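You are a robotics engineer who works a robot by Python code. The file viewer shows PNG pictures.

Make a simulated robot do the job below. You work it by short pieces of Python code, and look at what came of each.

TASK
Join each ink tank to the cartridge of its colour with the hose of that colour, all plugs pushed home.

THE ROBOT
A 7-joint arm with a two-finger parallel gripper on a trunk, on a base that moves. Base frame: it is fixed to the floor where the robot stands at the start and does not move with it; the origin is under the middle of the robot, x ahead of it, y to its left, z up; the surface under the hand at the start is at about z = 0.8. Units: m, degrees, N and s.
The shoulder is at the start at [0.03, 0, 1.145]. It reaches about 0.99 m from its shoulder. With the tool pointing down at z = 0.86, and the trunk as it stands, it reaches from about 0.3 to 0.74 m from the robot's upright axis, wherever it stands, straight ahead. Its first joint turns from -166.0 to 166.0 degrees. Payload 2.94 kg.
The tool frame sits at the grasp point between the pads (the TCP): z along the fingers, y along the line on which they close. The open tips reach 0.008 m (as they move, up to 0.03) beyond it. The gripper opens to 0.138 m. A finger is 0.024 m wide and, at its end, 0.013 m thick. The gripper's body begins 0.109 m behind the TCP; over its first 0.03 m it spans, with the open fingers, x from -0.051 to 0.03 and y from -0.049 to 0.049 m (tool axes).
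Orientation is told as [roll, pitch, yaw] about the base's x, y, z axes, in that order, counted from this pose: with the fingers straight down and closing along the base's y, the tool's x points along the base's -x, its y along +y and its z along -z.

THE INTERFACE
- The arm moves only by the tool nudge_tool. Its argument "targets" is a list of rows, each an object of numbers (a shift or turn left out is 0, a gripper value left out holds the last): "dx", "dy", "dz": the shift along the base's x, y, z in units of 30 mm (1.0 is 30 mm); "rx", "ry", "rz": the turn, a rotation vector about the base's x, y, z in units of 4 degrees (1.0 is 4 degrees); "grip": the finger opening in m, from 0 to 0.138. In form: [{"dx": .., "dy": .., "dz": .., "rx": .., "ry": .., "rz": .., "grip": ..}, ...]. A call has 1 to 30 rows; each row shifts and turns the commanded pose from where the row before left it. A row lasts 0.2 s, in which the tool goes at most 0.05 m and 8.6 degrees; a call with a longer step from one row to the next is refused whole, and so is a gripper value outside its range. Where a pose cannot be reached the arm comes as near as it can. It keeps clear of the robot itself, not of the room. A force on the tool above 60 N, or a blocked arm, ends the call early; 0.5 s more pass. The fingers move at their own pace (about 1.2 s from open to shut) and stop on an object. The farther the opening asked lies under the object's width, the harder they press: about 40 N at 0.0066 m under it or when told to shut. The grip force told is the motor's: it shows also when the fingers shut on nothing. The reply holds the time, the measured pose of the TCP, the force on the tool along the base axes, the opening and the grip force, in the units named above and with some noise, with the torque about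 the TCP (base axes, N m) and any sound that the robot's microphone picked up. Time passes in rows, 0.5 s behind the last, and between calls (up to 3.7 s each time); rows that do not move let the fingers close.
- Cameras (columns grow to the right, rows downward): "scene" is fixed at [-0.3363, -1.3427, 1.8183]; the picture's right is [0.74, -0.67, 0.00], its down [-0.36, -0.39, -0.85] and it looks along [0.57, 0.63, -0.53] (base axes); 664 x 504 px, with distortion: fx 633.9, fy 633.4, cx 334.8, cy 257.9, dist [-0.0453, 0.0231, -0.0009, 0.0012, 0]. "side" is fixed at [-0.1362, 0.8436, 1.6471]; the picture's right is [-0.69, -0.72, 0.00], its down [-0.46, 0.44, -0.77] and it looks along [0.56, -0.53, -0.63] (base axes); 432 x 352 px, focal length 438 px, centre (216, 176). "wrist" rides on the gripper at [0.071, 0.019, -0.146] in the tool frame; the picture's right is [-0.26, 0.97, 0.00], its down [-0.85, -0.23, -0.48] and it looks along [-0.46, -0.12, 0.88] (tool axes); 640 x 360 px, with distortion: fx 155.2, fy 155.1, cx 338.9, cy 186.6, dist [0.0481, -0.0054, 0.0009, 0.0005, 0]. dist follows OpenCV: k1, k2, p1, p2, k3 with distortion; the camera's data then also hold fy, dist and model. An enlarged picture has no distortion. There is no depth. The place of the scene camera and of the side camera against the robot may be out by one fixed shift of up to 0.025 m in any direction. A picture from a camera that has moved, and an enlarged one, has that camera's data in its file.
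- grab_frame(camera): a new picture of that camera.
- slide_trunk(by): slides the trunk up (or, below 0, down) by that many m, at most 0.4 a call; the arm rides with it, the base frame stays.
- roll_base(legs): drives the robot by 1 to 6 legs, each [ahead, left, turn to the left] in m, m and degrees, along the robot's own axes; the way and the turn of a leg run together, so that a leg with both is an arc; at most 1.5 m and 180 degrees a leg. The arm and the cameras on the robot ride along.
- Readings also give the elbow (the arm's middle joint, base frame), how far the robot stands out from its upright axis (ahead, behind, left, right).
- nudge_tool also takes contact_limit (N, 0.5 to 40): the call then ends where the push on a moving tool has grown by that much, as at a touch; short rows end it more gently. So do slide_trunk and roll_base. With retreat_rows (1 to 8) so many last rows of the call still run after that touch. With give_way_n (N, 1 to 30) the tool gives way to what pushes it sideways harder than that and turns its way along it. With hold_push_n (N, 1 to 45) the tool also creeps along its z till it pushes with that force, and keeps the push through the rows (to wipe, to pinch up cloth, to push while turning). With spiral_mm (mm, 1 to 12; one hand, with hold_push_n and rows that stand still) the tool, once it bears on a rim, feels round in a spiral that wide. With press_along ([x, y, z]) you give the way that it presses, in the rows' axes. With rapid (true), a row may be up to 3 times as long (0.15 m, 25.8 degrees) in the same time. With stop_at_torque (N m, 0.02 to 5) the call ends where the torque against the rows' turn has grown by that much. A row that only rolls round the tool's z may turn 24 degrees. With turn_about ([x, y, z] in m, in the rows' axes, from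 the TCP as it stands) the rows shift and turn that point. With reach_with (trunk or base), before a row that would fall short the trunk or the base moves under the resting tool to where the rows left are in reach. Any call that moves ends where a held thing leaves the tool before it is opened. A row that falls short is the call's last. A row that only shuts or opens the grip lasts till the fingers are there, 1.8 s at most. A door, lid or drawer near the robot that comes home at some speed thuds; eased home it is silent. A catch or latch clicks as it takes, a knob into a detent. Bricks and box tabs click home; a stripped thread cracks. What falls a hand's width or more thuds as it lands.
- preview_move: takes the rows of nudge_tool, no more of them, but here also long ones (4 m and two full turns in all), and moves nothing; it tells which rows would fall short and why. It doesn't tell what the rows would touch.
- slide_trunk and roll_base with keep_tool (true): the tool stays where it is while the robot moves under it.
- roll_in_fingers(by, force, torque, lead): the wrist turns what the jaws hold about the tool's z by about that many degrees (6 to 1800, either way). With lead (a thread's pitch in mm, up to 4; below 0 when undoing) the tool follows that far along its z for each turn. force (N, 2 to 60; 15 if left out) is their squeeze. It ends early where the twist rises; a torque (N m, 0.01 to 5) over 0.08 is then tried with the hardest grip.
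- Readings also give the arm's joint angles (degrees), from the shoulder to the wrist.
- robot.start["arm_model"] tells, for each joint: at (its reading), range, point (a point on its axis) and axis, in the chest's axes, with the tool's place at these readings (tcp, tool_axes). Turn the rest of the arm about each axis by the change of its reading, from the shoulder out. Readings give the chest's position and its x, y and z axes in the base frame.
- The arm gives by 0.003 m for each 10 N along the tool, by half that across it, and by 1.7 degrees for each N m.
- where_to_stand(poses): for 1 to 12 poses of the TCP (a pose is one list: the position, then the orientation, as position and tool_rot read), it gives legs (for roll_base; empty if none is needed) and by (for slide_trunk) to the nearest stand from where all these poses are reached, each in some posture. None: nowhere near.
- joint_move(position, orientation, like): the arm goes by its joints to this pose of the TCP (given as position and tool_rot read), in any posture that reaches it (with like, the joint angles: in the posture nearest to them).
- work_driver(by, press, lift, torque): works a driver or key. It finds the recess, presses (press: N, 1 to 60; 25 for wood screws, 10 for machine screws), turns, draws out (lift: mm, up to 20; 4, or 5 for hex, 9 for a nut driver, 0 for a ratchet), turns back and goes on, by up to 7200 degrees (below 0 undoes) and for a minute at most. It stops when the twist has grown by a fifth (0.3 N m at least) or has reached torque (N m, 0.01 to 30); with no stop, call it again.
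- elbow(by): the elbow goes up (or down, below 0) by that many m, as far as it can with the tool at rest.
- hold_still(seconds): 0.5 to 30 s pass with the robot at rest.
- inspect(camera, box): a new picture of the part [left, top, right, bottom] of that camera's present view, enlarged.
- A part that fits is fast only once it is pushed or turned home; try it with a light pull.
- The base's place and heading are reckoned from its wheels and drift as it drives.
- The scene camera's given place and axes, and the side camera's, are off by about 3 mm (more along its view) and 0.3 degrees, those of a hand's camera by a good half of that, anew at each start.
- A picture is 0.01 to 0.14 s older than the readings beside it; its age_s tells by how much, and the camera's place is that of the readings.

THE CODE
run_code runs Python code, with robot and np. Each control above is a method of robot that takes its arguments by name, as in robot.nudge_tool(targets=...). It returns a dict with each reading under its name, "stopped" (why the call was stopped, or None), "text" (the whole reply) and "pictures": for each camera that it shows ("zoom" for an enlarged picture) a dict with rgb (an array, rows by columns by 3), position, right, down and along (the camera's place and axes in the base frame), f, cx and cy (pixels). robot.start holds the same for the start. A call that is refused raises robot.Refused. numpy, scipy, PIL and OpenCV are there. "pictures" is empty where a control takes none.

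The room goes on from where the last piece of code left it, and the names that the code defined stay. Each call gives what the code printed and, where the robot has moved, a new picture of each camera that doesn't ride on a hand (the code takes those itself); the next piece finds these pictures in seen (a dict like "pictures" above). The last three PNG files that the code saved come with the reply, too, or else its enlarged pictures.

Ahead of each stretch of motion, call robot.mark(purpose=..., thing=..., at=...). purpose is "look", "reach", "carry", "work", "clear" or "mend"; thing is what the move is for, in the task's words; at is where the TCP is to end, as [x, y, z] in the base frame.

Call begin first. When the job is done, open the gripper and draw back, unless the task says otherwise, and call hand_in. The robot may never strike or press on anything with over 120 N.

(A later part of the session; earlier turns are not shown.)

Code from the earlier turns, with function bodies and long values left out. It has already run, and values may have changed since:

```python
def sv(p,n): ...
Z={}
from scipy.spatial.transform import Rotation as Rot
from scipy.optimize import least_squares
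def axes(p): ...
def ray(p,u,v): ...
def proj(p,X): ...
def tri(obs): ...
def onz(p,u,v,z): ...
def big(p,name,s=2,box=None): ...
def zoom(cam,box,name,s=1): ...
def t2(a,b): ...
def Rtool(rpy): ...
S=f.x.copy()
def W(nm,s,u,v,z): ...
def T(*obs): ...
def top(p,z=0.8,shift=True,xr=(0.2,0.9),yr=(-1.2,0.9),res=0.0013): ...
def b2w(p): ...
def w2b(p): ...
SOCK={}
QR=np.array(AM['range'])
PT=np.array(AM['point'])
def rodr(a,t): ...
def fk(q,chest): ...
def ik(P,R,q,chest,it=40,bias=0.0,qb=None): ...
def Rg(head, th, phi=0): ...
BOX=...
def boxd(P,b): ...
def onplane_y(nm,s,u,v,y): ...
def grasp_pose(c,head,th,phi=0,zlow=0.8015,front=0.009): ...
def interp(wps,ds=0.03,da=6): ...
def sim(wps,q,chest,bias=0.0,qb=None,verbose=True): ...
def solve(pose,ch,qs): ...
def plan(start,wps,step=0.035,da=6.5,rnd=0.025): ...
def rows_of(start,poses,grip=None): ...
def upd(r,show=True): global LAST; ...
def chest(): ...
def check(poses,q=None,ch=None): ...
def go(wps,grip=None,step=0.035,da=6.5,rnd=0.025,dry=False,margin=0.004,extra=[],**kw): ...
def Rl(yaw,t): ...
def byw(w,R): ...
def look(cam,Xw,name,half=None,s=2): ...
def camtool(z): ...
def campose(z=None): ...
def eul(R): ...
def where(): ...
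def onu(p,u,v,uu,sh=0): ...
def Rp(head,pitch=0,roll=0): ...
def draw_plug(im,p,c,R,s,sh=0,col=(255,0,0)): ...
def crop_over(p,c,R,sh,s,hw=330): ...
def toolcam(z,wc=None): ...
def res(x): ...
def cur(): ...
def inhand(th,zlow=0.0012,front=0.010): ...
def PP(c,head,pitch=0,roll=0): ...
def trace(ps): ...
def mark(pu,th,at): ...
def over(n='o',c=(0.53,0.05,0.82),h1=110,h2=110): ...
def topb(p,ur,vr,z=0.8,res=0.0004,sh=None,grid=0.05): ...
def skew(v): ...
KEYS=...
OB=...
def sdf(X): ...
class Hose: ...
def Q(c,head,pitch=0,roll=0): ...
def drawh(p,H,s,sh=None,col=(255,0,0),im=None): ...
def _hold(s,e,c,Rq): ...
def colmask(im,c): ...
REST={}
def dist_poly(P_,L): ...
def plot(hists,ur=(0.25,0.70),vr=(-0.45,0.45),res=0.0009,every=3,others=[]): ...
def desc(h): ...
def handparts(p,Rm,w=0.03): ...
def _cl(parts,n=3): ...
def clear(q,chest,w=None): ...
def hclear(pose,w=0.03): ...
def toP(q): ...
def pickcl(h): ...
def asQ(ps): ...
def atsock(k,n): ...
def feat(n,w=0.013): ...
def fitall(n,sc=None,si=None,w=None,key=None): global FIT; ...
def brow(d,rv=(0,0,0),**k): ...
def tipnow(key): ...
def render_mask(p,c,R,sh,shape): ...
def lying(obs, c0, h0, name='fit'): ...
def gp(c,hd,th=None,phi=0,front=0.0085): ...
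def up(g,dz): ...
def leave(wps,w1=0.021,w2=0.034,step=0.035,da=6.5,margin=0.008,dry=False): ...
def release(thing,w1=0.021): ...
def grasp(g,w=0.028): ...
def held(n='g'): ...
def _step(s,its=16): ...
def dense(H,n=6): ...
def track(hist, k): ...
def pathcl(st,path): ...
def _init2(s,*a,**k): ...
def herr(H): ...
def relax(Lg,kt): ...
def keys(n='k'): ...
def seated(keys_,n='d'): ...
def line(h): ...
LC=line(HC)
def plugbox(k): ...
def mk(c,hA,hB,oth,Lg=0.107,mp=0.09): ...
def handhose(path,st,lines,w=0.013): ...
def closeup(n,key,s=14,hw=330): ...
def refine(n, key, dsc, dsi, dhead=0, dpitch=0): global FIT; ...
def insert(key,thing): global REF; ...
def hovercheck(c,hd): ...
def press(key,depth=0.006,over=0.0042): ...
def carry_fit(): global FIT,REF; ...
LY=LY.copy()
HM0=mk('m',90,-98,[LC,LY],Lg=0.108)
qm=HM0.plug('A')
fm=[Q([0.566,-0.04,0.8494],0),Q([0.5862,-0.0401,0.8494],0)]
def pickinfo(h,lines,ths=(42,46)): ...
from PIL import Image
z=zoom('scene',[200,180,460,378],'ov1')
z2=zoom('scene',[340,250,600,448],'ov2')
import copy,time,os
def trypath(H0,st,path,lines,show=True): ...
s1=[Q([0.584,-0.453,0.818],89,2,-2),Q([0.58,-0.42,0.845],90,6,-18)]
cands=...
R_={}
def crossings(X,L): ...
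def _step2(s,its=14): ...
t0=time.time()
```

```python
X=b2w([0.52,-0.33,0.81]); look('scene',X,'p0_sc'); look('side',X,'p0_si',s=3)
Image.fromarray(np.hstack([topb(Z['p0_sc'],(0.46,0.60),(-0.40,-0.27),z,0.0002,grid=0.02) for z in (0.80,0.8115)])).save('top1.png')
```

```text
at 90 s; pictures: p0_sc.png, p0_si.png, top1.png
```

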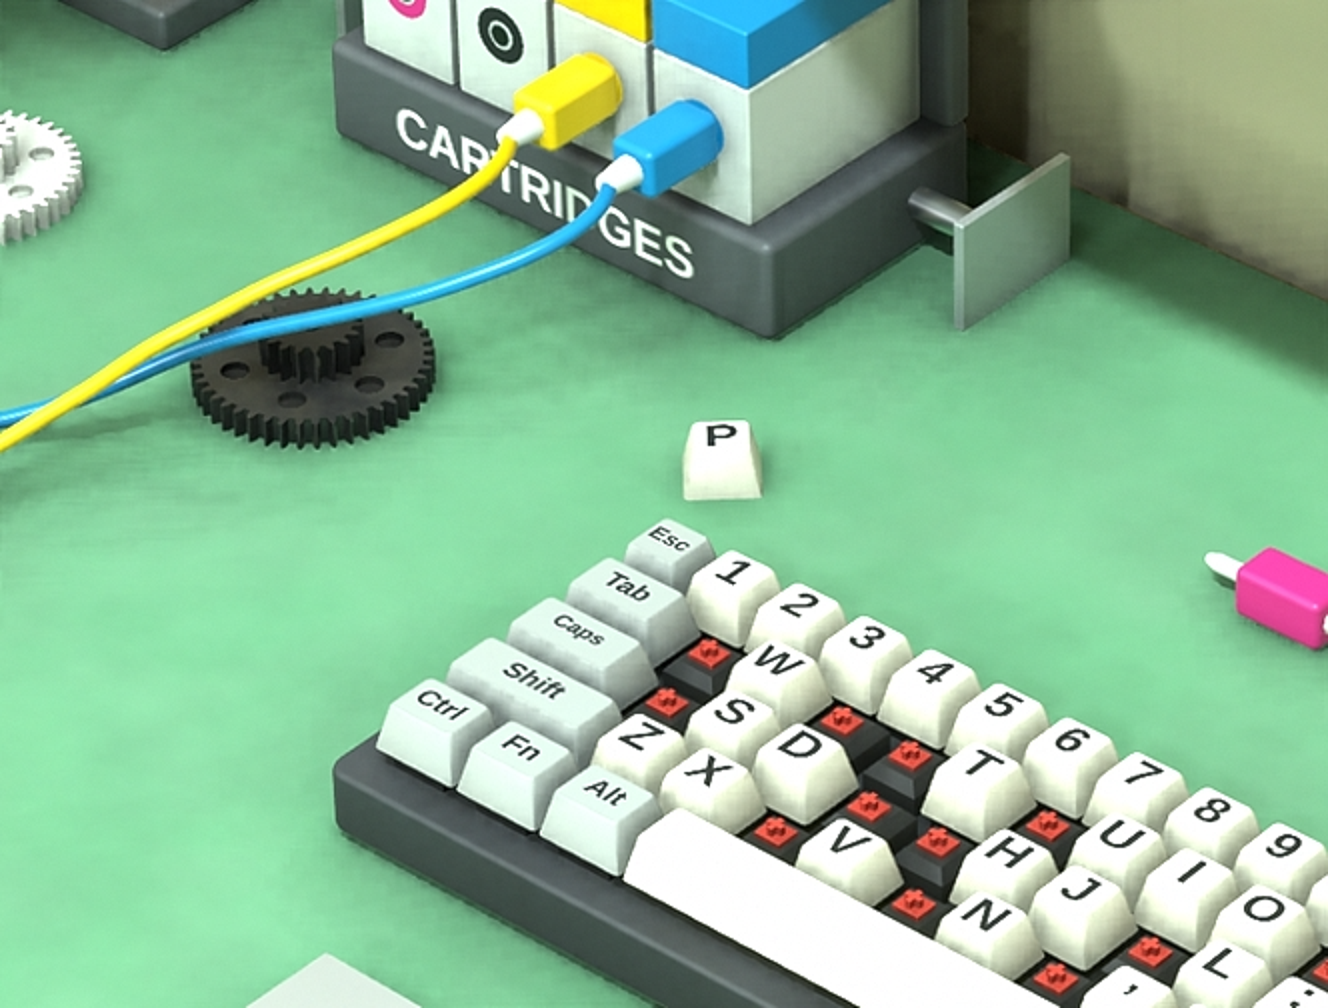

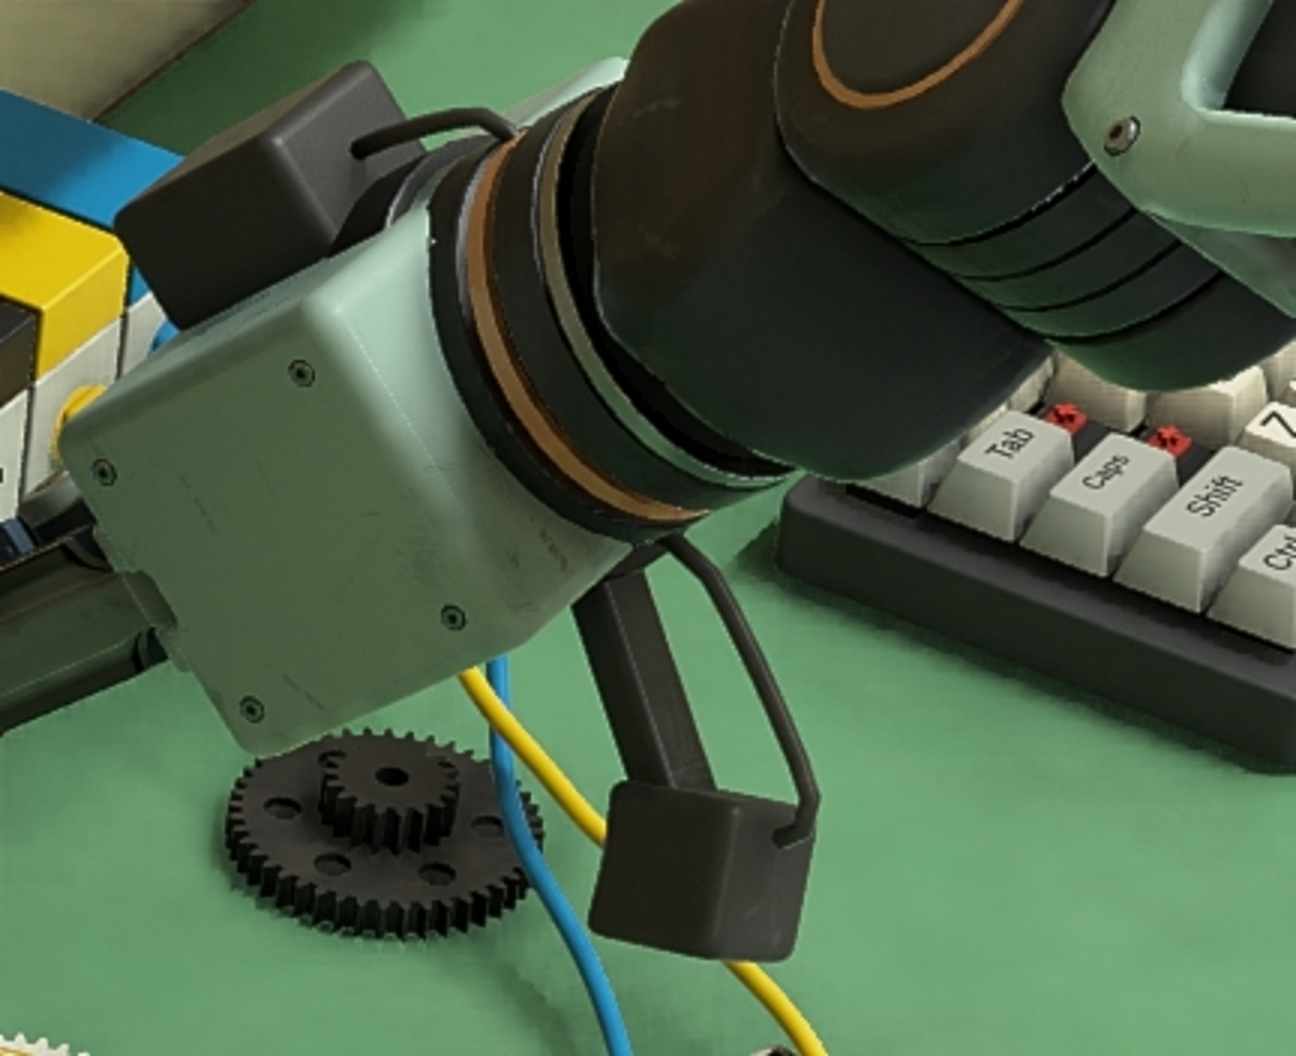

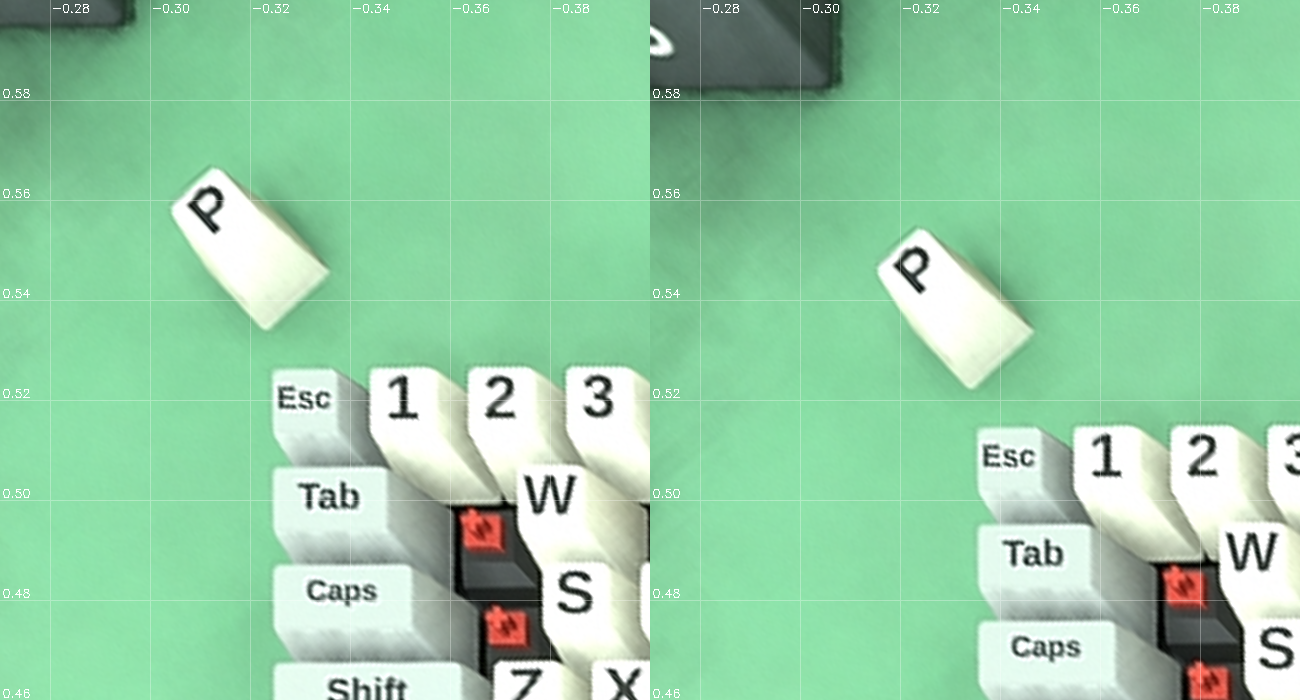

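```python
for a,b in (((567,595),(1017,486)),((447,671),(1205,558)),((507,633),(1110,522))):
    X,e=T(('p0_sc',2,*a),('p0_si',3,*b)); print(w2b(X),e)
print('case bottom side',w2b(W('p0_si',3,778,572,0.8)),w2b(W('p0_si',3,1260,772,0.8)),'scene',w2b(W('p0_sc',2,336,826,0.8)))
for z in (0.810,0.812,0.814,0.816): print(z,w2b(W('p0_sc',2,335,770,z)),w2b(W('p0_si',3,784,505,z)))
for z in (0.826,0.828,0.83): print(z,'esc back-left',w2b(W('p0_sc',2,665,519,z)),'3 back',w2b(W('p0_sc',2,870,617,z)))
```

```text
[ 0.4607 -0.3559  0.8304] [0.0006, 0.0006]
[ 0.4228 -0.3555  0.8309] [0.0, 0.0]
[ 0.4418 -0.3556  0.8306] [0.0004, 0.0004]
case bottom side [ 0.5007 -0.3464  0.8   ] [ 0.3996 -0.3428  0.8   ] scene [ 0.3963 -0.346   0.8   ]
0.81 [ 0.4013 -0.3415  0.81  ] [ 0.5048 -0.3533  0.81  ]
0.812 [ 0.3995 -0.3434  0.812 ] [ 0.5036 -0.3504  0.812 ]
0.814 [ 0.3977 -0.3453  0.814 ] [ 0.5023 -0.3475  0.814 ]
0.816 [ 0.3959 -0.3472  0.816 ] [ 0.5011 -0.3446  0.816 ]
0.826 esc back-left [ 0.4991 -0.3494  0.826 ] 3 back [ 0.5005 -0.4083  0.826 ]
0.828 esc back-left [ 0.497  -0.3513  0.828 ] 3 back [ 0.4985 -0.4101  0.828 ]
0.83 esc back-left [ 0.495  -0.3532  0.83  ] 3 back [ 0.4964 -0.4119  0.83  ]
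at 90 s; pictures: none, as the robot has not moved
```

```python
OB[4]=([0.394,-0.652,0.7],[0.504,-0.344,0.8145]); OB.append(([0.402,-0.645,0.7],[0.497,-0.353,0.831]))
BOX['keyb']=([0.393,-0.655,0.8],[0.505,-0.343,0.815]); BOX['keys']=([0.401,-0.648,0.8],[0.498,-0.352,0.832]); KEYS['P']=(0.5468,-0.3237)
s1=[Q([0.584,-0.453,0.818],89,2,-2),Q([0.575,-0.42,0.845],88,6,-18)]
cands={
 'a':s1+[Q([0.545,-0.33,0.895],90,4,-32),Q([0.49,-0.20,0.95],92,4,-28),Q([0.43,-0.06,1.05],85,0,-10),Q([0.43,-0.02,1.07],50,0,0),Q([0.49,-0.035,0.96],10),Q([0.54,-0.04,0.89],2)]+fm,
 'b':s1+[Q([0.545,-0.33,0.895],90,4,-32),Q([0.51,-0.17,0.93],92,4,-30),Q([0.46,-0.0,0.98],88,0,-20),Q([0.43,0.04,1.0],60,0,-5),Q([0.49,-0.02,0.95],15),Q([0.54,-0.04,0.89],2)]+fm,
 'c':s1+[Q([0.545,-0.33,0.895],90,4,-32),Q([0.52,-0.17,0.92],82,4,-30),Q([0.50,-0.04,0.95],55,0,-10),Q([0.48,0.04,0.98],20,0,0),Q([0.51,-0.02,0.94],5),Q([0.545,-0.04,0.885],1)]+fm,
}
def runall(H0,st,cands,lines,ur=(0.33,0.66),vr=(-0.8,0.2),every=4):
    R_.clear()
    for k,pth in cands.items(): print(k,end=' '); R_[k]=trypath(H0,st,pth,lines)
    Image.fromarray(np.vstack([plot([R_[k][1]],ur=ur,vr=vr,res=0.0008,every=every,others=lines) for k in R_])).save('pl.png')
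runall(HM0,qm,cands,[LC,LY])
```

```text
a (array([ 0.492, -0.324,  0.807]), array([-47.,  -4.,  37.])) {'A': 0.023, 'M': -0.001, 'P': 0.025} (0.013, 'knuckle', 'Tc') 0.009 [(40, [(0.014, 'knuckle', 'keys'), (0.017, 'knuckle', 'keyb')], np.float64(0.073)), (46, [(0.015, 'knuckle', 'keys'), (0.016, 'knuckle', 'keyb')], np.float64(0.057))]
b (array([ 0.497, -0.331,  0.807]), array([-49.,  -2.,  30.])) {'A': 0.019, 'M': -0.002, 'P': -0.002} (0.013, 'knuckle', 'Tc') 0.009 [(40, [(0.008, 'knuckle', 'keys'), (0.013, 'knuckle', 'keyb')], np.float64(0.071)), (46, [(0.01, 'knuckle', 'keys'), (0.012, 'knuckle', 'keyb')], np.float64(0.055))]
c (array([ 0.493, -0.312,  0.807]), array([-44.,  -5.,  40.])) {'A': 0.01, 'M': 0.0, 'P': 0.011} (0.013, 'knuckle', 'Tc') 0.009 [(40, [(0.024, 'knuckle', 'keyb'), (0.024, 'knuckle', 'keys')], np.float64(0.074)), (46, [(0.024, 'knuckle', 'keyb'), (0.025, 'knuckle', 'keys')], np.float64(0.059))]
at 90 s; pictures: pl.png
```

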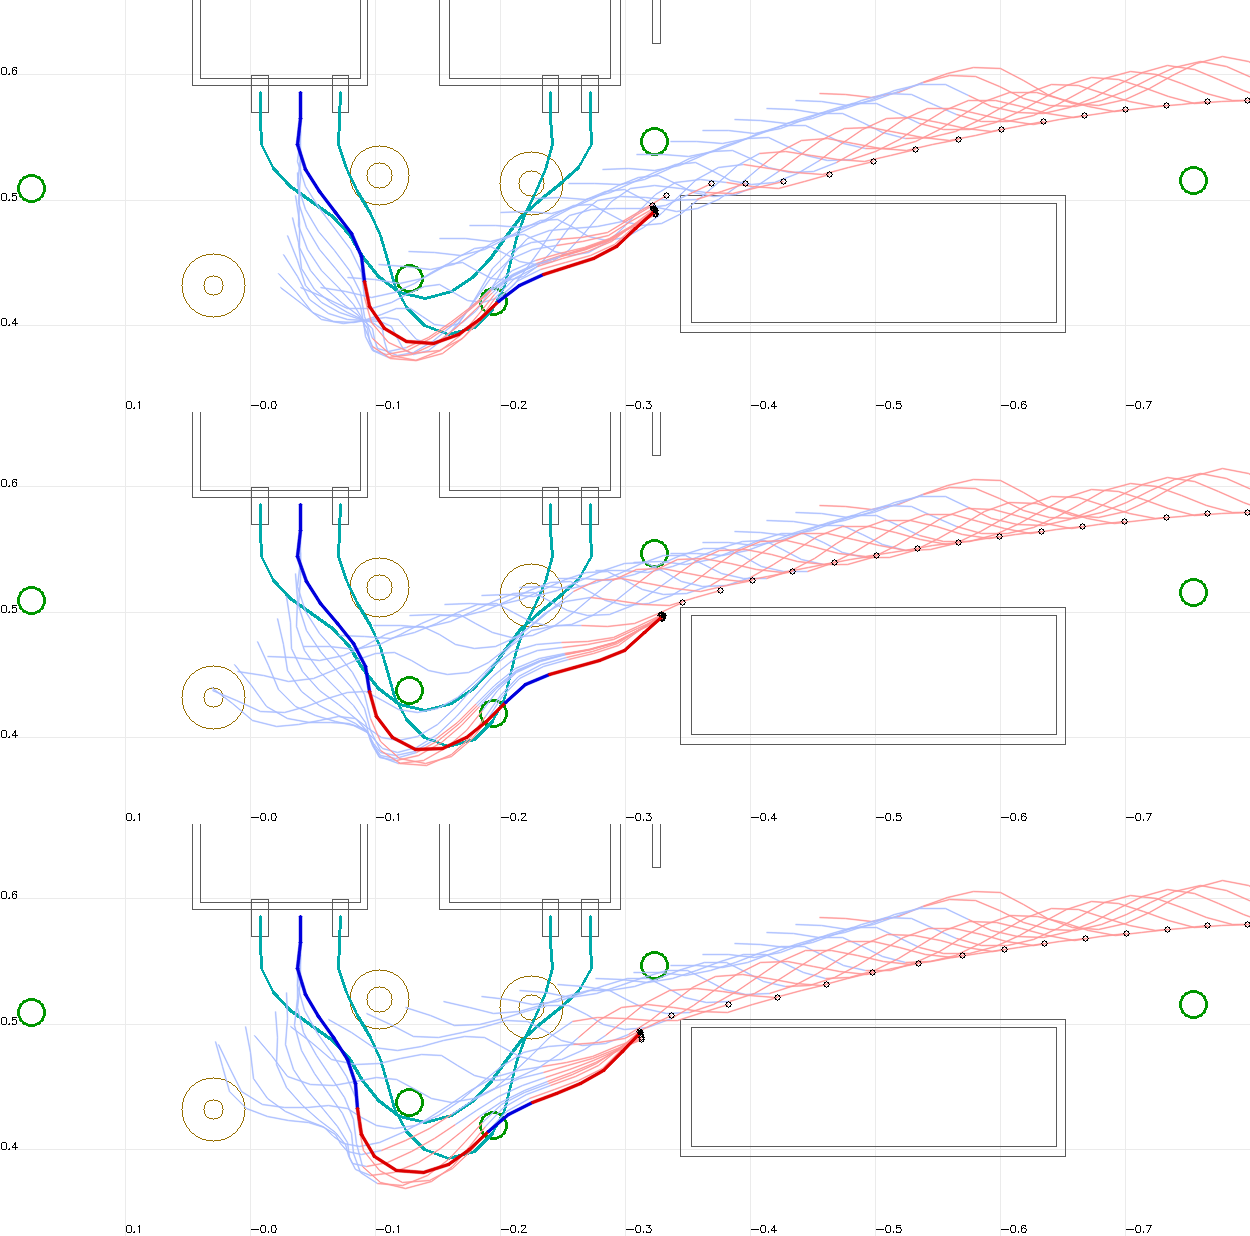

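```python
def fin(k): v=SOCK[k][1]; return [Q([0.566,v,0.849],0),Q([0.5862,v,0.849],0)]
hm=copy.deepcopy(R_['a'][0]); c,Rq=hm.plug('B')
pB=[Q(c+[0,0,0.002],-47),Q(c+[-0.004,0.004,0.04],-45),Q([0.48,-0.26,0.96],-25),Q([0.485,-0.19,0.985],-3),Q([0.535,-0.176,0.90],0)]+fin('Cm')
histB,md=hm.run('B',pB); print(md); LM=line(hm); print(LM.round(3))
HK0=mk('k',88,-93,[LC,LY,LM],Lg=0.108); qk=HK0.plug('A'); print(qk[0])
Image.fromarray(plot([histB],ur=(0.33,0.66),vr=(-0.45,0.1),res=0.0005,every=3,others=[LC,LY])).save('pl2.png')
k1=[Q([0.622,-0.592,0.818],87,2,-2),Q([0.605,-0.54,0.84],82,6,-15)]
cands={
 'a':k1+[Q([0.555,-0.38,0.885],86,4,-32),Q([0.49,-0.20,0.95],90,4,-28),Q([0.44,-0.03,1.02],80,0,-10),Q([0.45,0.03,1.02],40,0,0),Q([0.50,0.028,0.95],10),Q([0.54,0.024,0.89],2)]+fin('Tk'),
 'b':k1+[Q([0.555,-0.38,0.885],86,4,-32),Q([0.50,-0.20,0.94],86,4,-26),Q([0.47,-0.03,0.98],60,0,-8),Q([0.47,0.06,0.99],20,0,0),Q([0.51,0.035,0.94],5),Q([0.545,0.024,0.885],1)]+fin('Tk'),
 'c':k1+[Q([0.555,-0.38,0.885],86,4,-32),Q([0.50,-0.20,0.94],86,4,-26),Q([0.47,-0.03,0.98],60,0,-8),Q([0.47,0.10,0.99],20,0,0),Q([0.51,0.05,0.94],5),Q([0.545,0.024,0.885],1)]+fin('Tk'),
}
RM=dict(R_)
runall(HK0,qk,cands,[LC,LY,LM],vr=(-1.0,0.2))
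```

```text
{'A': 0.001, 'M': -0.001, 'P': 0.03}
[[ 0.586 -0.04   0.849]
 [ 0.565 -0.04   0.849]
 [ 0.544 -0.037  0.848]
 [ 0.524 -0.04   0.843]
 [ 0.504 -0.046  0.837]
 [ 0.486 -0.054  0.83 ]
 [ 0.467 -0.061  0.823]
 [ 0.447 -0.065  0.816]
 [ 0.426 -0.064  0.81 ]
 [ 0.406 -0.067  0.805]
 [ 0.389 -0.08   0.802]
 [ 0.383 -0.101  0.801]
 [ 0.391 -0.12   0.804]
 [ 0.407 -0.133  0.809]
 [ 0.427 -0.139  0.814]
 [ 0.448 -0.141  0.819]
 [ 0.469 -0.143  0.824]
 [ 0.488 -0.15   0.83 ]
 [ 0.506 -0.16   0.836]
 [ 0.524 -0.17   0.842]
 [ 0.544 -0.177  0.846]
 [ 0.565 -0.176  0.848]
 [ 0.586 -0.176  0.848]]
[ 0.6242 -0.5969  0.8065]
a (array([ 0.486, -0.307,  0.807]), array([-58.,   1.,  39.])) {'A': 0.01, 'M': 0.015, 'P': 0.024} (0.012, 'knuckle', 'Tc') 0.009 [(40, [(0.035, 'knuckle', 'keyb'), (0.037, 'knuckle', 'keys')], np.float64(0.066)), (46, [(0.036, 'knuckle', 'keyb'), (0.038, 'knuckle', 'keys')], np.float64(0.05))]
b (array([ 0.477, -0.29 ,  0.808]), array([-55.,   3.,  33.])) {'A': 0.01, 'M': 0.008, 'P': 0.023} (0.012, 'knuckle', 'Tc') 0.009 [(40, [(0.048, 'knuckle', 'keyb'), (0.052, 'knuckle', 'keys')], np.float64(0.07)), (46, [(0.049, 'knuckle', 'keyb'), (0.053, 'knuckle', 'keys')], np.float64(0.055))]
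c (array([ 0.445, -0.264,  0.807]), array([-59.,   3.,  15.])) {'A': 0.008, 'M': -0.003, 'P': 0.021} (0.012, 'knuckle', 'Tc') 0.009 [(40, [(0.075, 'knuckle', 'keyb'), (0.08, 'knuckle', 'keys')], np.float64(0.077)), (46, [(0.066, 'cam', 'bench'), (0.076, 'knuckle', 'keyb')], np.float64(0.061))]
at 90 s; pictures: pl2.png, pl.png
```

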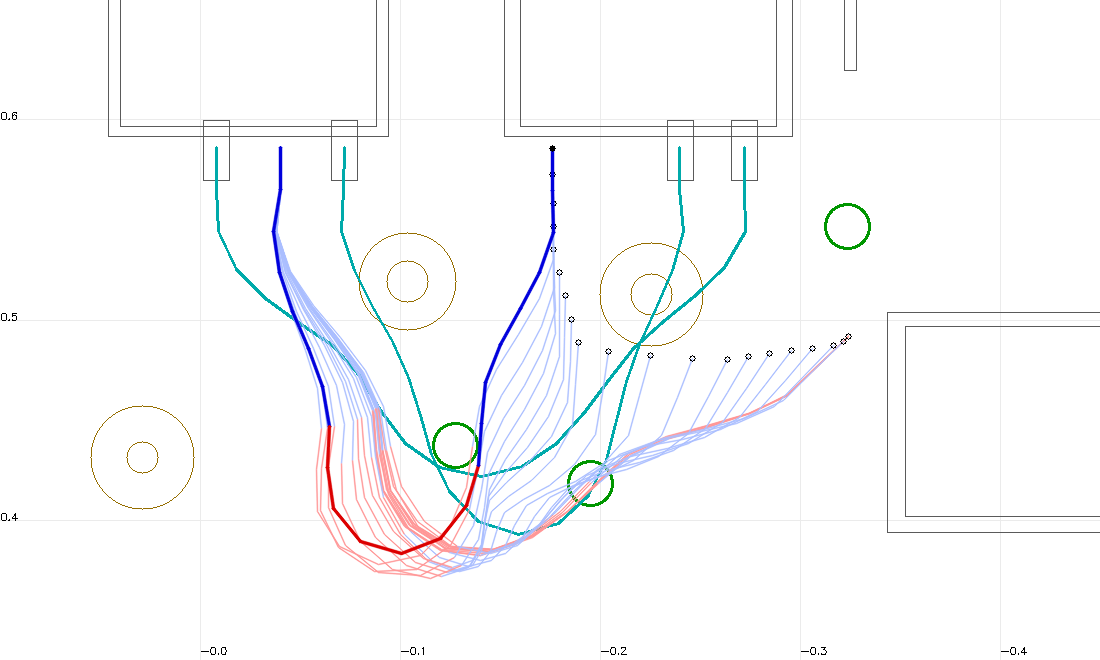

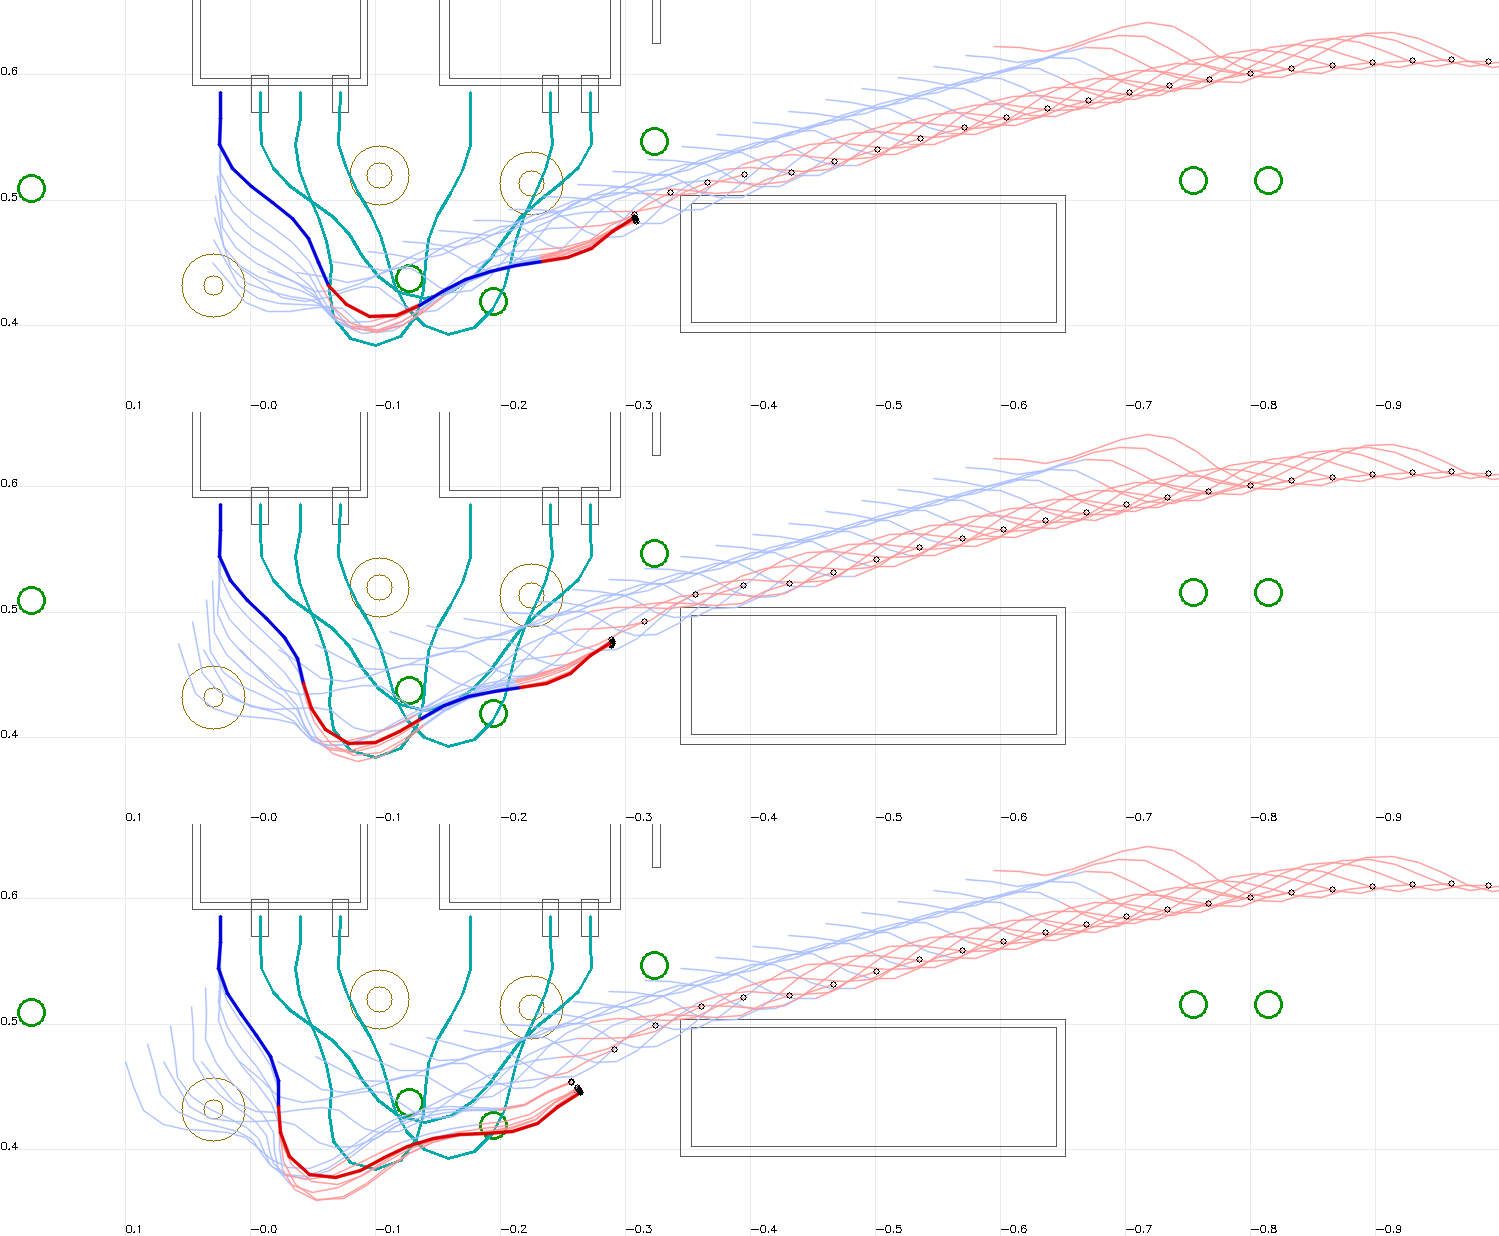

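```python
print(PT.round(3),QR)
poses={'mA':grasp_pose((0.586,-0.458),90,46),'kA':grasp_pose((0.624,-0.597),88,46),'kAh':up(grasp_pose((0.624,-0.597),88,46),0.015),'Tk':toP(fin('Tk')[1]),'Tm':toP(fin('Tm')[1]),'Ck':toP(fin('Ck')[0]),'hk':toP(Q([0.47,0.06,0.99],20)),'B':grasp_pose((0.49,-0.31),-50,46),'hC':toP(Q([0.485,-0.21,0.985],-3))}
def seed(pose,ch):
    w=pose[0]-0.272*pose[1][:,2]-ch[:3]; a=np.degrees(np.arctan2(w[1],w[0]))-ch[3]; best=None
    for j5 in (-60,0,60):
        q,e=solve(pose,ch,[a,40,0,60,j5,50,-j5])
        if best is None or e<best[1]-1e-4: best=(q,e)
    return best
for bu,bv in ((0.0,-0.48),(0.02,-0.46),(0.04,-0.44),(0.04,-0.48),(-0.02,-0.52)):
    ch=list(b2w([bu,bv,0.845]))+[8]; print('stand',bu,bv)
    for k,pz in poses.items():
        q,e=seed(pz,np.array(ch)); print('  ',k,np.round(q).astype(int),'%.4f'%e,clear(q,ch,0.02)[:2])
```

```text
[[ 0.03   0.    -0.14 ]
 [ 0.03   0.     0.   ]
 [ 0.021  0.005  0.108]
 [ 0.027 -0.001  0.362]
 [ 0.122 -0.067  0.344]
 [ 0.3   -0.188  0.242]
 [ 0.3   -0.188  0.172]] [[-164.  164.]
 [ -84.  118.]
 [-147.  147.]
 [   2.  147.]
 [-164.  164.]
 [-115.  115.]
 [-172.  172.]]
stand 0.0 -0.48
   mA [  26   38   11   72   37   87 -114] 0.0000 [(0.003, 'fore', 'shelf'), (0.017, 'fore', 'card2')]
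   kA [  32   58    7   35   36  106 -111] 0.0000 [(0.023, 'body', 'wall'), (0.033, 'fore', 'shelf')]
   kAh [  32   58    7   32   37  108 -109] 0.0000 [(0.023, 'body', 'wall'), (0.026, 'fore', 'shelf')]
   Tk [-53  40   5  62 -48  59  75] 0.0000 [(0.012, 'knuckle', 'Tc'), (0.023, 'knuckle', 'tanks')]
   Tm [-49  31   5  78 -50  52  78] 0.0000 [(0.012, 'knuckle', 'Tc'), (0.012, 'knuckle', 'Ty')]
   Ck [-37   9   3 108 -53  37  77] 0.0000 [(0.026, 'knuckle', 'Cy'), (0.038, 'knuckle', 'cart')]
   hk [ 94 -80  37  66 104  96   2] 0.0000 [(0.07, 'knuckle', 'shelf'), (0.073, 'body', 'shelf')]
   B [-44  19   3 103 -49  73 118] 0.0000 [(0.032, 'knuckle', 'keyb'), (0.034, 'knuckle', 'keys')]
   hC [-43  -3   7 100 -41  59  67] 0.0000 [(0.07, 'knuckle', 'shelf'), (0.075, 'body', 'shelf')]
stand 0.02 -0.46
   mA [  29   36   11   75   36   87 -117] 0.0000 [(-0.001, 'fore', 'shelf'), (0.013, 'fore', 'card2')]
   kA [  35   56    7   40   35  106 -114] 0.0000 [(0.023, 'body', 'wall'), (0.027, 'fore', 'shelf')]
   kAh [  34   56    7   37   36  108 -112] 0.0000 [(0.019, 'fore', 'shelf'), (0.023, 'body', 'wall')]
   Tk [-54  35   5  71 -50  57  79] 0.0000 [(0.012, 'knuckle', 'Tc'), (0.023, 'knuckle', 'tanks')]
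   Tm [-49  26   5  85 -52  50  81] 0.0000 [(0.012, 'knuckle', 'Tc'), (0.012, 'knuckle', 'Ty')]
   Ck [-37   5   4 113 -54  36  78] 0.0000 [(0.026, 'knuckle', 'Cy'), (0.038, 'knuckle', 'cart')]
   hk [ 87 -79  41  73  96  94  -2] 0.0000 [(0.07, 'knuckle', 'shelf'), (0.073, 'body', 'shelf')]
   B [-44  15   3 109 -49  72 120] 0.0000 [(0.032, 'knuckle', 'keyb'), (0.034, 'knuckle', 'keys')]
   hC [-40  -7   9 104 -40  58  66] 0.0000 [(0.07, 'knuckle', 'shelf'), (0.075, 'body', 'shelf')]
stand 0.04 -0.44
   mA [  32   35   12   78   35   88 -119] 0.0000 [(-0.004, 'fore', 'shelf'), (0.01, 'fore', 'card2')]
   kA [  37   54    7   43   34  106 -117] 0.0000 [(0.023, 'body', 'wall'), (0.023, 'fore', 'shelf')]
   kAh [  37   54    7   41   35  108 -115] 0.0000 [(0.014, 'fore', 'shelf'), (0.023, 'body', 'wall')]
   Tk [-54  30   5  78 -51  55  82] 0.0000 [(0.012, 'knuckle', 'Tc'), (0.023, 'knuckle', 'tanks')]
   Tm [-50  22   5  91 -53  49  83] 0.0000 [(0.012, 'knuckle', 'Tc'), (0.012, 'knuckle', 'Ty')]
   Ck [-36   1   4 118 -54  35  79] 0.0000 [(0.026, 'knuckle', 'Cy'), (0.038, 'knuckle', 'cart')]
   hk [ 79 -76  47  79  86  88  -6] 0.0000 [(0.07, 'knuckle', 'shelf'), (0.073, 'body', 'shelf')]
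   B [-44  11   3 114 -50  71 121] 0.0000 [(0.032, 'knuckle', 'keyb'), (0.034, 'knuckle', 'keys')]
   hC [-35 -12  13 108 -38  58  65] 0.0000 [(0.07, 'knuckle', 'shelf'), (0.075, 'body', 'shelf')]
stand 0.04 -0.48
   mA [  30   32   13   83   37   84 -118] 0.0000 [(-0.007, 'fore', 'shelf'), (0.007, 'fore', 'card2')]
   kA [  35   48    8   54   35  100 -117] 0.0000 [(0.011, 'fore', 'shelf'), (0.023, 'body', 'wall')]
   kAh [  35   48    8   52   35  102 -116] 0.0000 [(0.001, 'fore', 'shelf'), (0.016, 'fore', 'card2')]
   Tk [-56  36   5  69 -50  59  80] 0.0000 [(0.012, 'knuckle', 'Tc'), (0.023, 'knuckle', 'tanks')]
   Tm [-52  27   5  84 -52  53  83] 0.0000 [(0.012, 'knuckle', 'Tc'), (0.012, 'knuckle', 'Ty')]
   Ck [-40   5   4 114 -55  39  82] 0.0000 [(0.026, 'knuckle', 'Cy'), (0.038, 'knuckle', 'cart')]
   hk [ 88 -81  37  70  99  97   2] 0.0000 [(0.07, 'knuckle', 'shelf'), (0.073, 'body', 'shelf')]
   B [-47  15   4 108 -48  75 122] 0.0000 [(0.032, 'knuckle', 'keyb'), (0.034, 'knuckle', 'keys')]
   hC [-41  -7  12 103 -42  61  70] 0.0000 [(0.07, 'knuckle', 'shelf'), (0.075, 'body', 'shelf')]
stand -0.02 -0.52
   mA [  21   40   11   70   38   84 -111] 0.0000 [(0.006, 'fore', 'shelf'), (0.02, 'fore', 'card2')]
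   kA [  28   58    7   36   37  103 -108] 0.0000 [(0.023, 'body', 'wall'), (0.033, 'fore', 'shelf')]
   kAh [  28   58    7   33   38  105 -106] 0.0000 [(0.023, 'body', 'wall'), (0.025, 'fore', 'shelf')]
   Tk [-55  51   5  42 -46  65  69] 0.0000 [(0.012, 'knuckle', 'Tc'), (0.023, 'knuckle', 'tanks')]
   Tm [-51  38   5  64 -48  56  74] 0.0000 [(0.012, 'knuckle', 'Tc'), (0.012, 'knuckle', 'Ty')]
   Ck [-40  16   4 100 -52  40  77] 0.0000 [(0.026, 'knuckle', 'Cy'), (0.038, 'knuckle', 'cart')]
   hk [103 -79  29  51 115  97  12] 0.0000 [(0.07, 'knuckle', 'shelf'), (0.073, 'body', 'shelf')]
   B [-46  25   3  93 -48  77 117] 0.0000 [(0.032, 'knuckle', 'keyb'), (0.034, 'knuckle', 'keys')]
   hC [-46   4   5  92 -43  61  68] 0.0000 [(0.07, 'knuckle', 'shelf'), (0.075, 'body', 'shelf')]
at 90 s; pictures: none, as the robot has not moved
```

```python
z=zoom('scene',[40,320,282,504],'kn',2)
p=robot.grab_frame(camera='side')['pictures']['side']; big(p,'si_now.png',3); Z['si_now']=p
```

```text
at 90 s; pictures: kn.png, si_now.png
```

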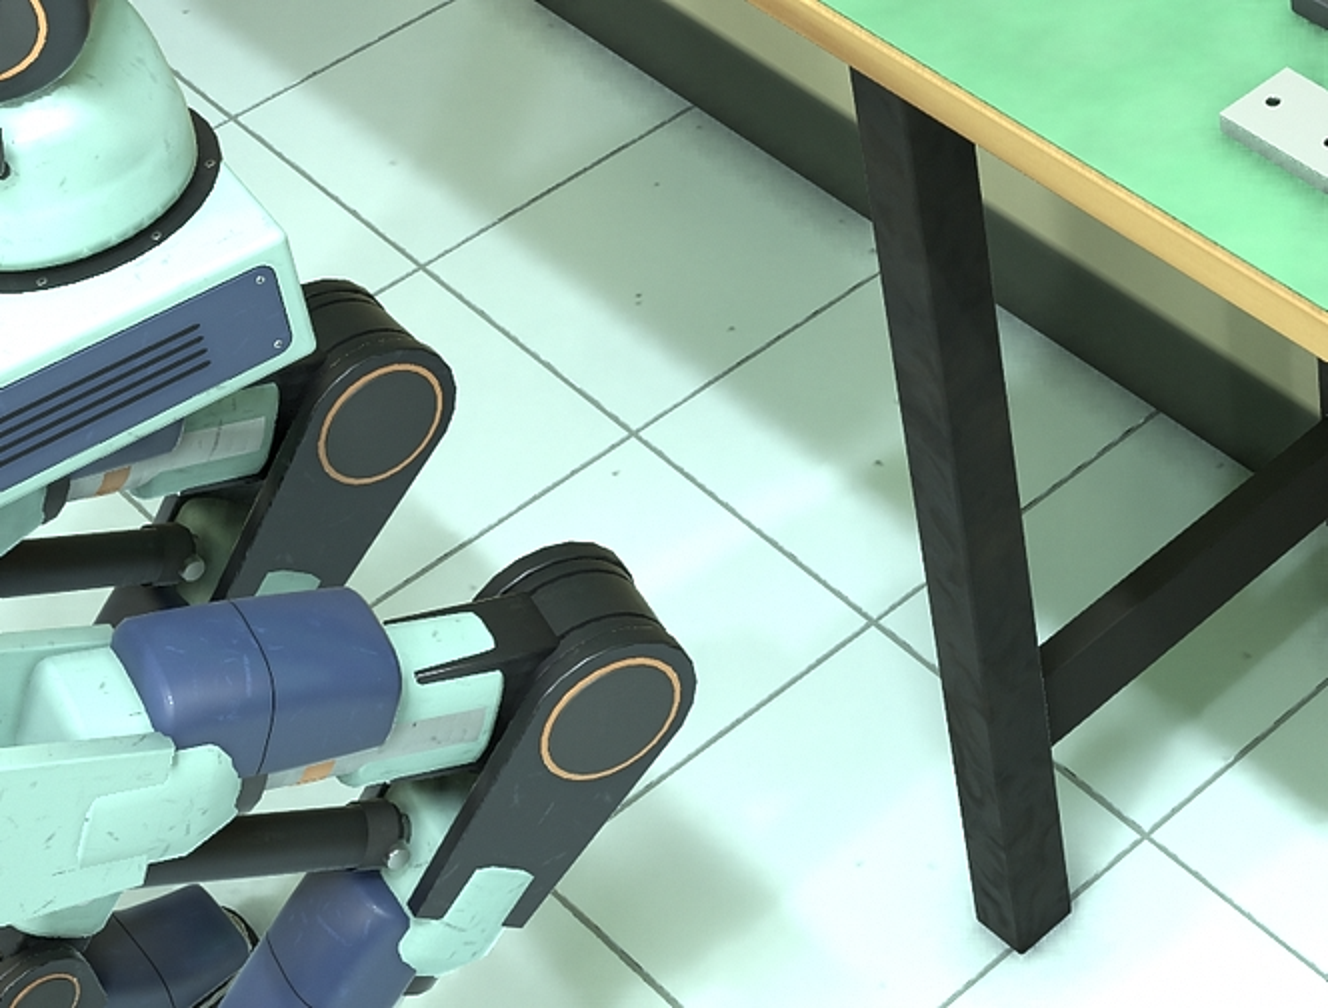

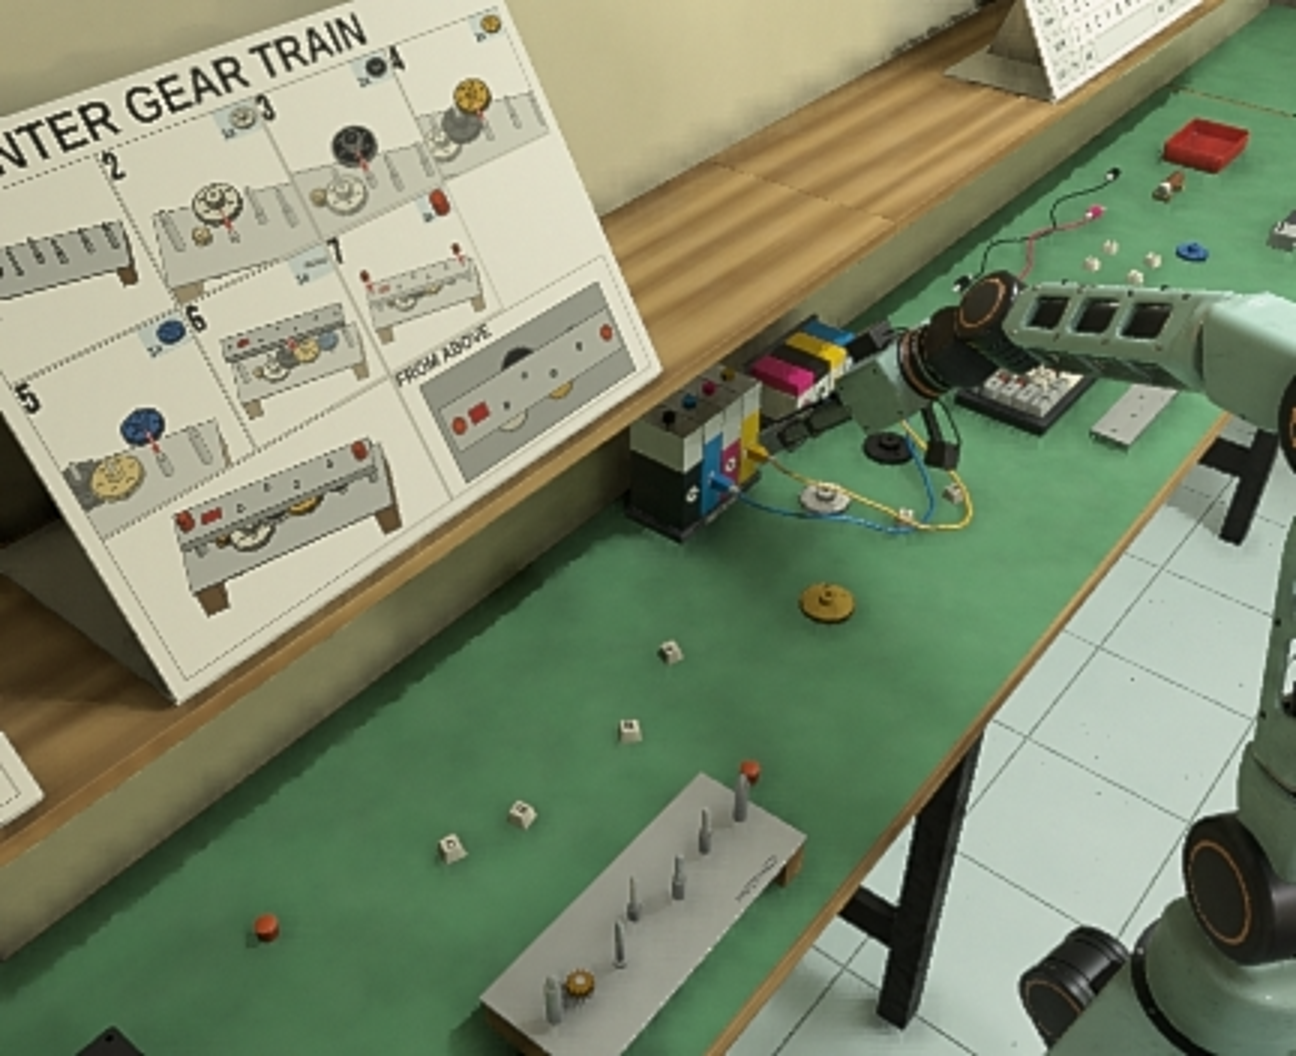

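```python
by=0.1112; bx=-0.0507
def rs(x):
    xk,zk,yo,yi=x
    return np.r_[proj(Z['kn'],np.array([bx+xk,by-yo,zk])+S)*2-[611,718],proj(Z['kn'],np.array([bx+xk,by+yi,zk])+S)*2-[381,424],proj(Z['si_now'],np.array([bx+xk,by-yi,zk])+S)*3-[1046,1008]]
f=least_squares(rs,[0.25,0.4,0.15,0.06]); print(f.x,f.fun.round(1))
xk,zk,yo,yi=f.x
for r_ in (0.04,0.05,0.06): print(r_,max(proj(Z['kn'],np.array([bx+xk+r_*np.cos(t),by-yo,zk+r_*np.sin(t)])+S)[0]*2 for t in np.linspace(-1,1,30)))
for uv in ((977,918),(1021,953),(1071,911)): print(w2b(W('kn',2,*uv,0)))
print('next leg',w2b(W('si_now',3,1237,543,0)),w2b(W('si_now',3,900,1028,0)))
```

```text
[0.1761 0.3659 0.183  0.1017] [ 6.9 -5.8 -0.3  4.2 12.7  5. ]
0.04 685.5500338191317
0.05 702.1571319747204
0.06 718.6477459199064
[ 0.3148 -0.0941 -0.    ]
[ 0.3151 -0.1349 -0.    ]
[ 0.3563 -0.1358 -0.    ]
next leg [ 0.3187 -1.3957 -0.    ] [ 0.3191 -0.1005 -0.    ]
at 90 s; pictures: none, as the robot has not moved
```

```python
def rs2(x):
    xk,zk,yo,yi=x
    return np.r_[proj(Z['kn'],np.array([bx+xk,by-yo,zk])+S)*2-[611,718],proj(Z['kn'],np.array([bx+xk,by+yi,zk])+S)*2-[381,424],proj(Z['si_now'],np.array([bx+xk,by+yo,zk])+S)*3-[1046,1008]]
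f=least_squares(rs2,[0.25,0.4,0.15,0.06]); print(f.x,f.fun.round(1))
def seed(pose,ch):
    w=pose[0]-0.272*pose[1][:,2]-np.array(ch[:3]); a=-(np.degrees(np.arctan2(w[1],w[0]))-ch[3]); best=None
    for j5 in (0,-60,60):
        q,e=solve(pose,ch,[a,40,0,60,j5,50,-j5])
        if best is None or e<best[1]-1e-4: best=(q,e)
    return best
poses['mAh']=up(poses['mA'],0.017); poses['hm']=toP(Q([0.43,-0.02,1.07],50)); poses['hm2']=toP(Q([0.43,-0.06,1.05],85,0,-10)); poses['hC']=toP(Q([0.485,-0.19,0.985],-3)); poses['Cm']=toP(fin('Cm')[0])
for bu,bv in ((-0.04,-0.38),(-0.06,-0.42),(-0.02,-0.36),(-0.07,-0.47)):
    ch=list(b2w([bu,bv,0.845]))+[0]; print('stand',bu,bv)
    for k in ('mA','mAh','hm2','hm','Tm','B','hC','Cm'):
        q,e=seed(poses[k],ch); print('  ',k,np.round(q).astype(int),'%.4f'%e,clear(q,ch,0.02)[:2])
```

```text
[ 0.484  -0.6837 -0.7507  1.2354] [-10.1  -2.1 -13.1  10.8 -44.7 -20.7]
stand -0.04 -0.38
   mA [  19   54    3   43   40  103 -113] 0.0000 [(0.029, 'fore', 'shelf'), (0.042, 'wrist', 'shelf')]
   mAh [  19   54    3   40   40  105 -111] 0.0000 [(0.017, 'fore', 'shelf'), (0.025, 'wrist', 'shelf')]
   hm2 [-22   3   2  83  41  71 -79] 0.0000 [(0.037, 'knuckle', 'shelf'), (0.039, 'body', 'shelf')]
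   hm [-40  -3   1  86  15  53 -21] 0.0000 [(0.045, 'knuckle', 'shelf'), (0.09, 'knuckle', 'bracket')]
   Tm [-53  24  -4  88 -45  40  70] 0.0000 [(0.012, 'knuckle', 'Tc'), (0.012, 'knuckle', 'Ty')]
   B [-45  14  -4 109 -52  63 111] 0.0000 [(0.032, 'knuckle', 'keyb'), (0.034, 'knuckle', 'keys')]
   hC [-47  -6  -2 103 -37  51  55] 0.0000 [(0.07, 'knuckle', 'shelf'), (0.075, 'body', 'shelf')]
   Cm [-41   9  -3 109 -47  29  66] 0.0000 [(0.038, 'knuckle', 'cart'), (0.039, 'knuckle', 'Cy')]
stand -0.06 -0.42
   mA [  15   55    3   42   41  101 -110] 0.0000 [(0.03, 'fore', 'shelf'), (0.042, 'wrist', 'shelf')]
   mAh [  15   55    3   39   41  103 -108] 0.0000 [(0.018, 'fore', 'shelf'), (0.025, 'wrist', 'shelf')]
   hm2 [-27   8   2  77  39  69 -75] 0.0000 [(0.037, 'knuckle', 'shelf'), (0.039, 'body', 'shelf')]
   hm [-44   4   1  79  12  53 -17] 0.0000 [(0.045, 'knuckle', 'shelf'), (0.09, 'knuckle', 'bracket')]
   Tm [-55  30  -4  78 -42  44  67] 0.0000 [(0.012, 'knuckle', 'Tc'), (0.012, 'knuckle', 'Ty')]
   B [-48  20  -4 101 -50  66 110] 0.0000 [(0.032, 'knuckle', 'keyb'), (0.034, 'knuckle', 'keys')]
   hC [-49   0  -2  97 -38  53  58] 0.0000 [(0.07, 'knuckle', 'shelf'), (0.075, 'body', 'shelf')]
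   Cm [-44  15  -4 101 -46  32  66] 0.0000 [(0.038, 'knuckle', 'cart'), (0.039, 'knuckle', 'Cy')]
stand -0.02 -0.36
   mA [  22   52    3   47   39  103 -116] 0.0000 [(0.024, 'fore', 'shelf'), (0.038, 'fore', 'card2')]
   mAh [  21   52    3   45   39  105 -114] 0.0000 [(0.013, 'fore', 'shelf'), (0.025, 'wrist', 'shelf')]
   hm2 [-19  -1   3  88  42  72 -81] 0.0000 [(0.037, 'knuckle', 'shelf'), (0.039, 'body', 'shelf')]
   hm [-39  -7   1  90  16  54 -22] 0.0000 [(0.045, 'knuckle', 'shelf'), (0.09, 'knuckle', 'bracket')]
   Tm [-53  19  -4  95 -47  39  73] 0.0000 [(0.012, 'knuckle', 'Tc'), (0.012, 'knuckle', 'Ty')]
   B [-44  11  -4 114 -53  61 112] 0.0000 [(0.032, 'knuckle', 'keyb'), (0.034, 'knuckle', 'keys')]
   hC [-46 -11  -2 107 -36  51  54] 0.0000 [(0.07, 'knuckle', 'shelf'), (0.075, 'body', 'shelf')]
   Cm [-40   5  -3 114 -48  28  66] 0.0000 [(0.038, 'knuckle', 'cart'), (0.039, 'knuckle', 'Cy')]
stand -0.07 -0.47
   mA [  11   53    3   46   41   96 -108] 0.0000 [(0.026, 'fore', 'shelf'), (0.041, 'fore', 'card2')]
   mAh [  11   52    3   43   42   98 -106] 0.0000 [(0.014, 'fore', 'shelf'), (0.025, 'wrist', 'shelf')]
   hm2 [-33  13   2  70  37  67 -69] 0.0000 [(0.037, 'knuckle', 'shelf'), (0.039, 'body', 'shelf')]
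   hm [-49  10   0  70   8  54 -11] 0.0000 [(0.045, 'knuckle', 'shelf'), (0.09, 'knuckle', 'bracket')]
   Tm [-57  38  -4  65 -40  49  65] 0.0000 [(0.012, 'knuckle', 'Tc'), (0.012, 'knuckle', 'Ty')]
   B [-51  26  -4  92 -48  70 110] 0.0000 [(0.032, 'knuckle', 'keyb'), (0.034, 'knuckle', 'keys')]
   hC [-53   7  -2  89 -39  56  61] 0.0000 [(0.07, 'knuckle', 'shelf'), (0.075, 'body', 'shelf')]
   Cm [-49  20  -4  94 -45  36  67] 0.0000 [(0.038, 'knuckle', 'cart'), (0.039, 'knuckle', 'Cy')]
at 90 s; pictures: none, as the robot has not moved
```

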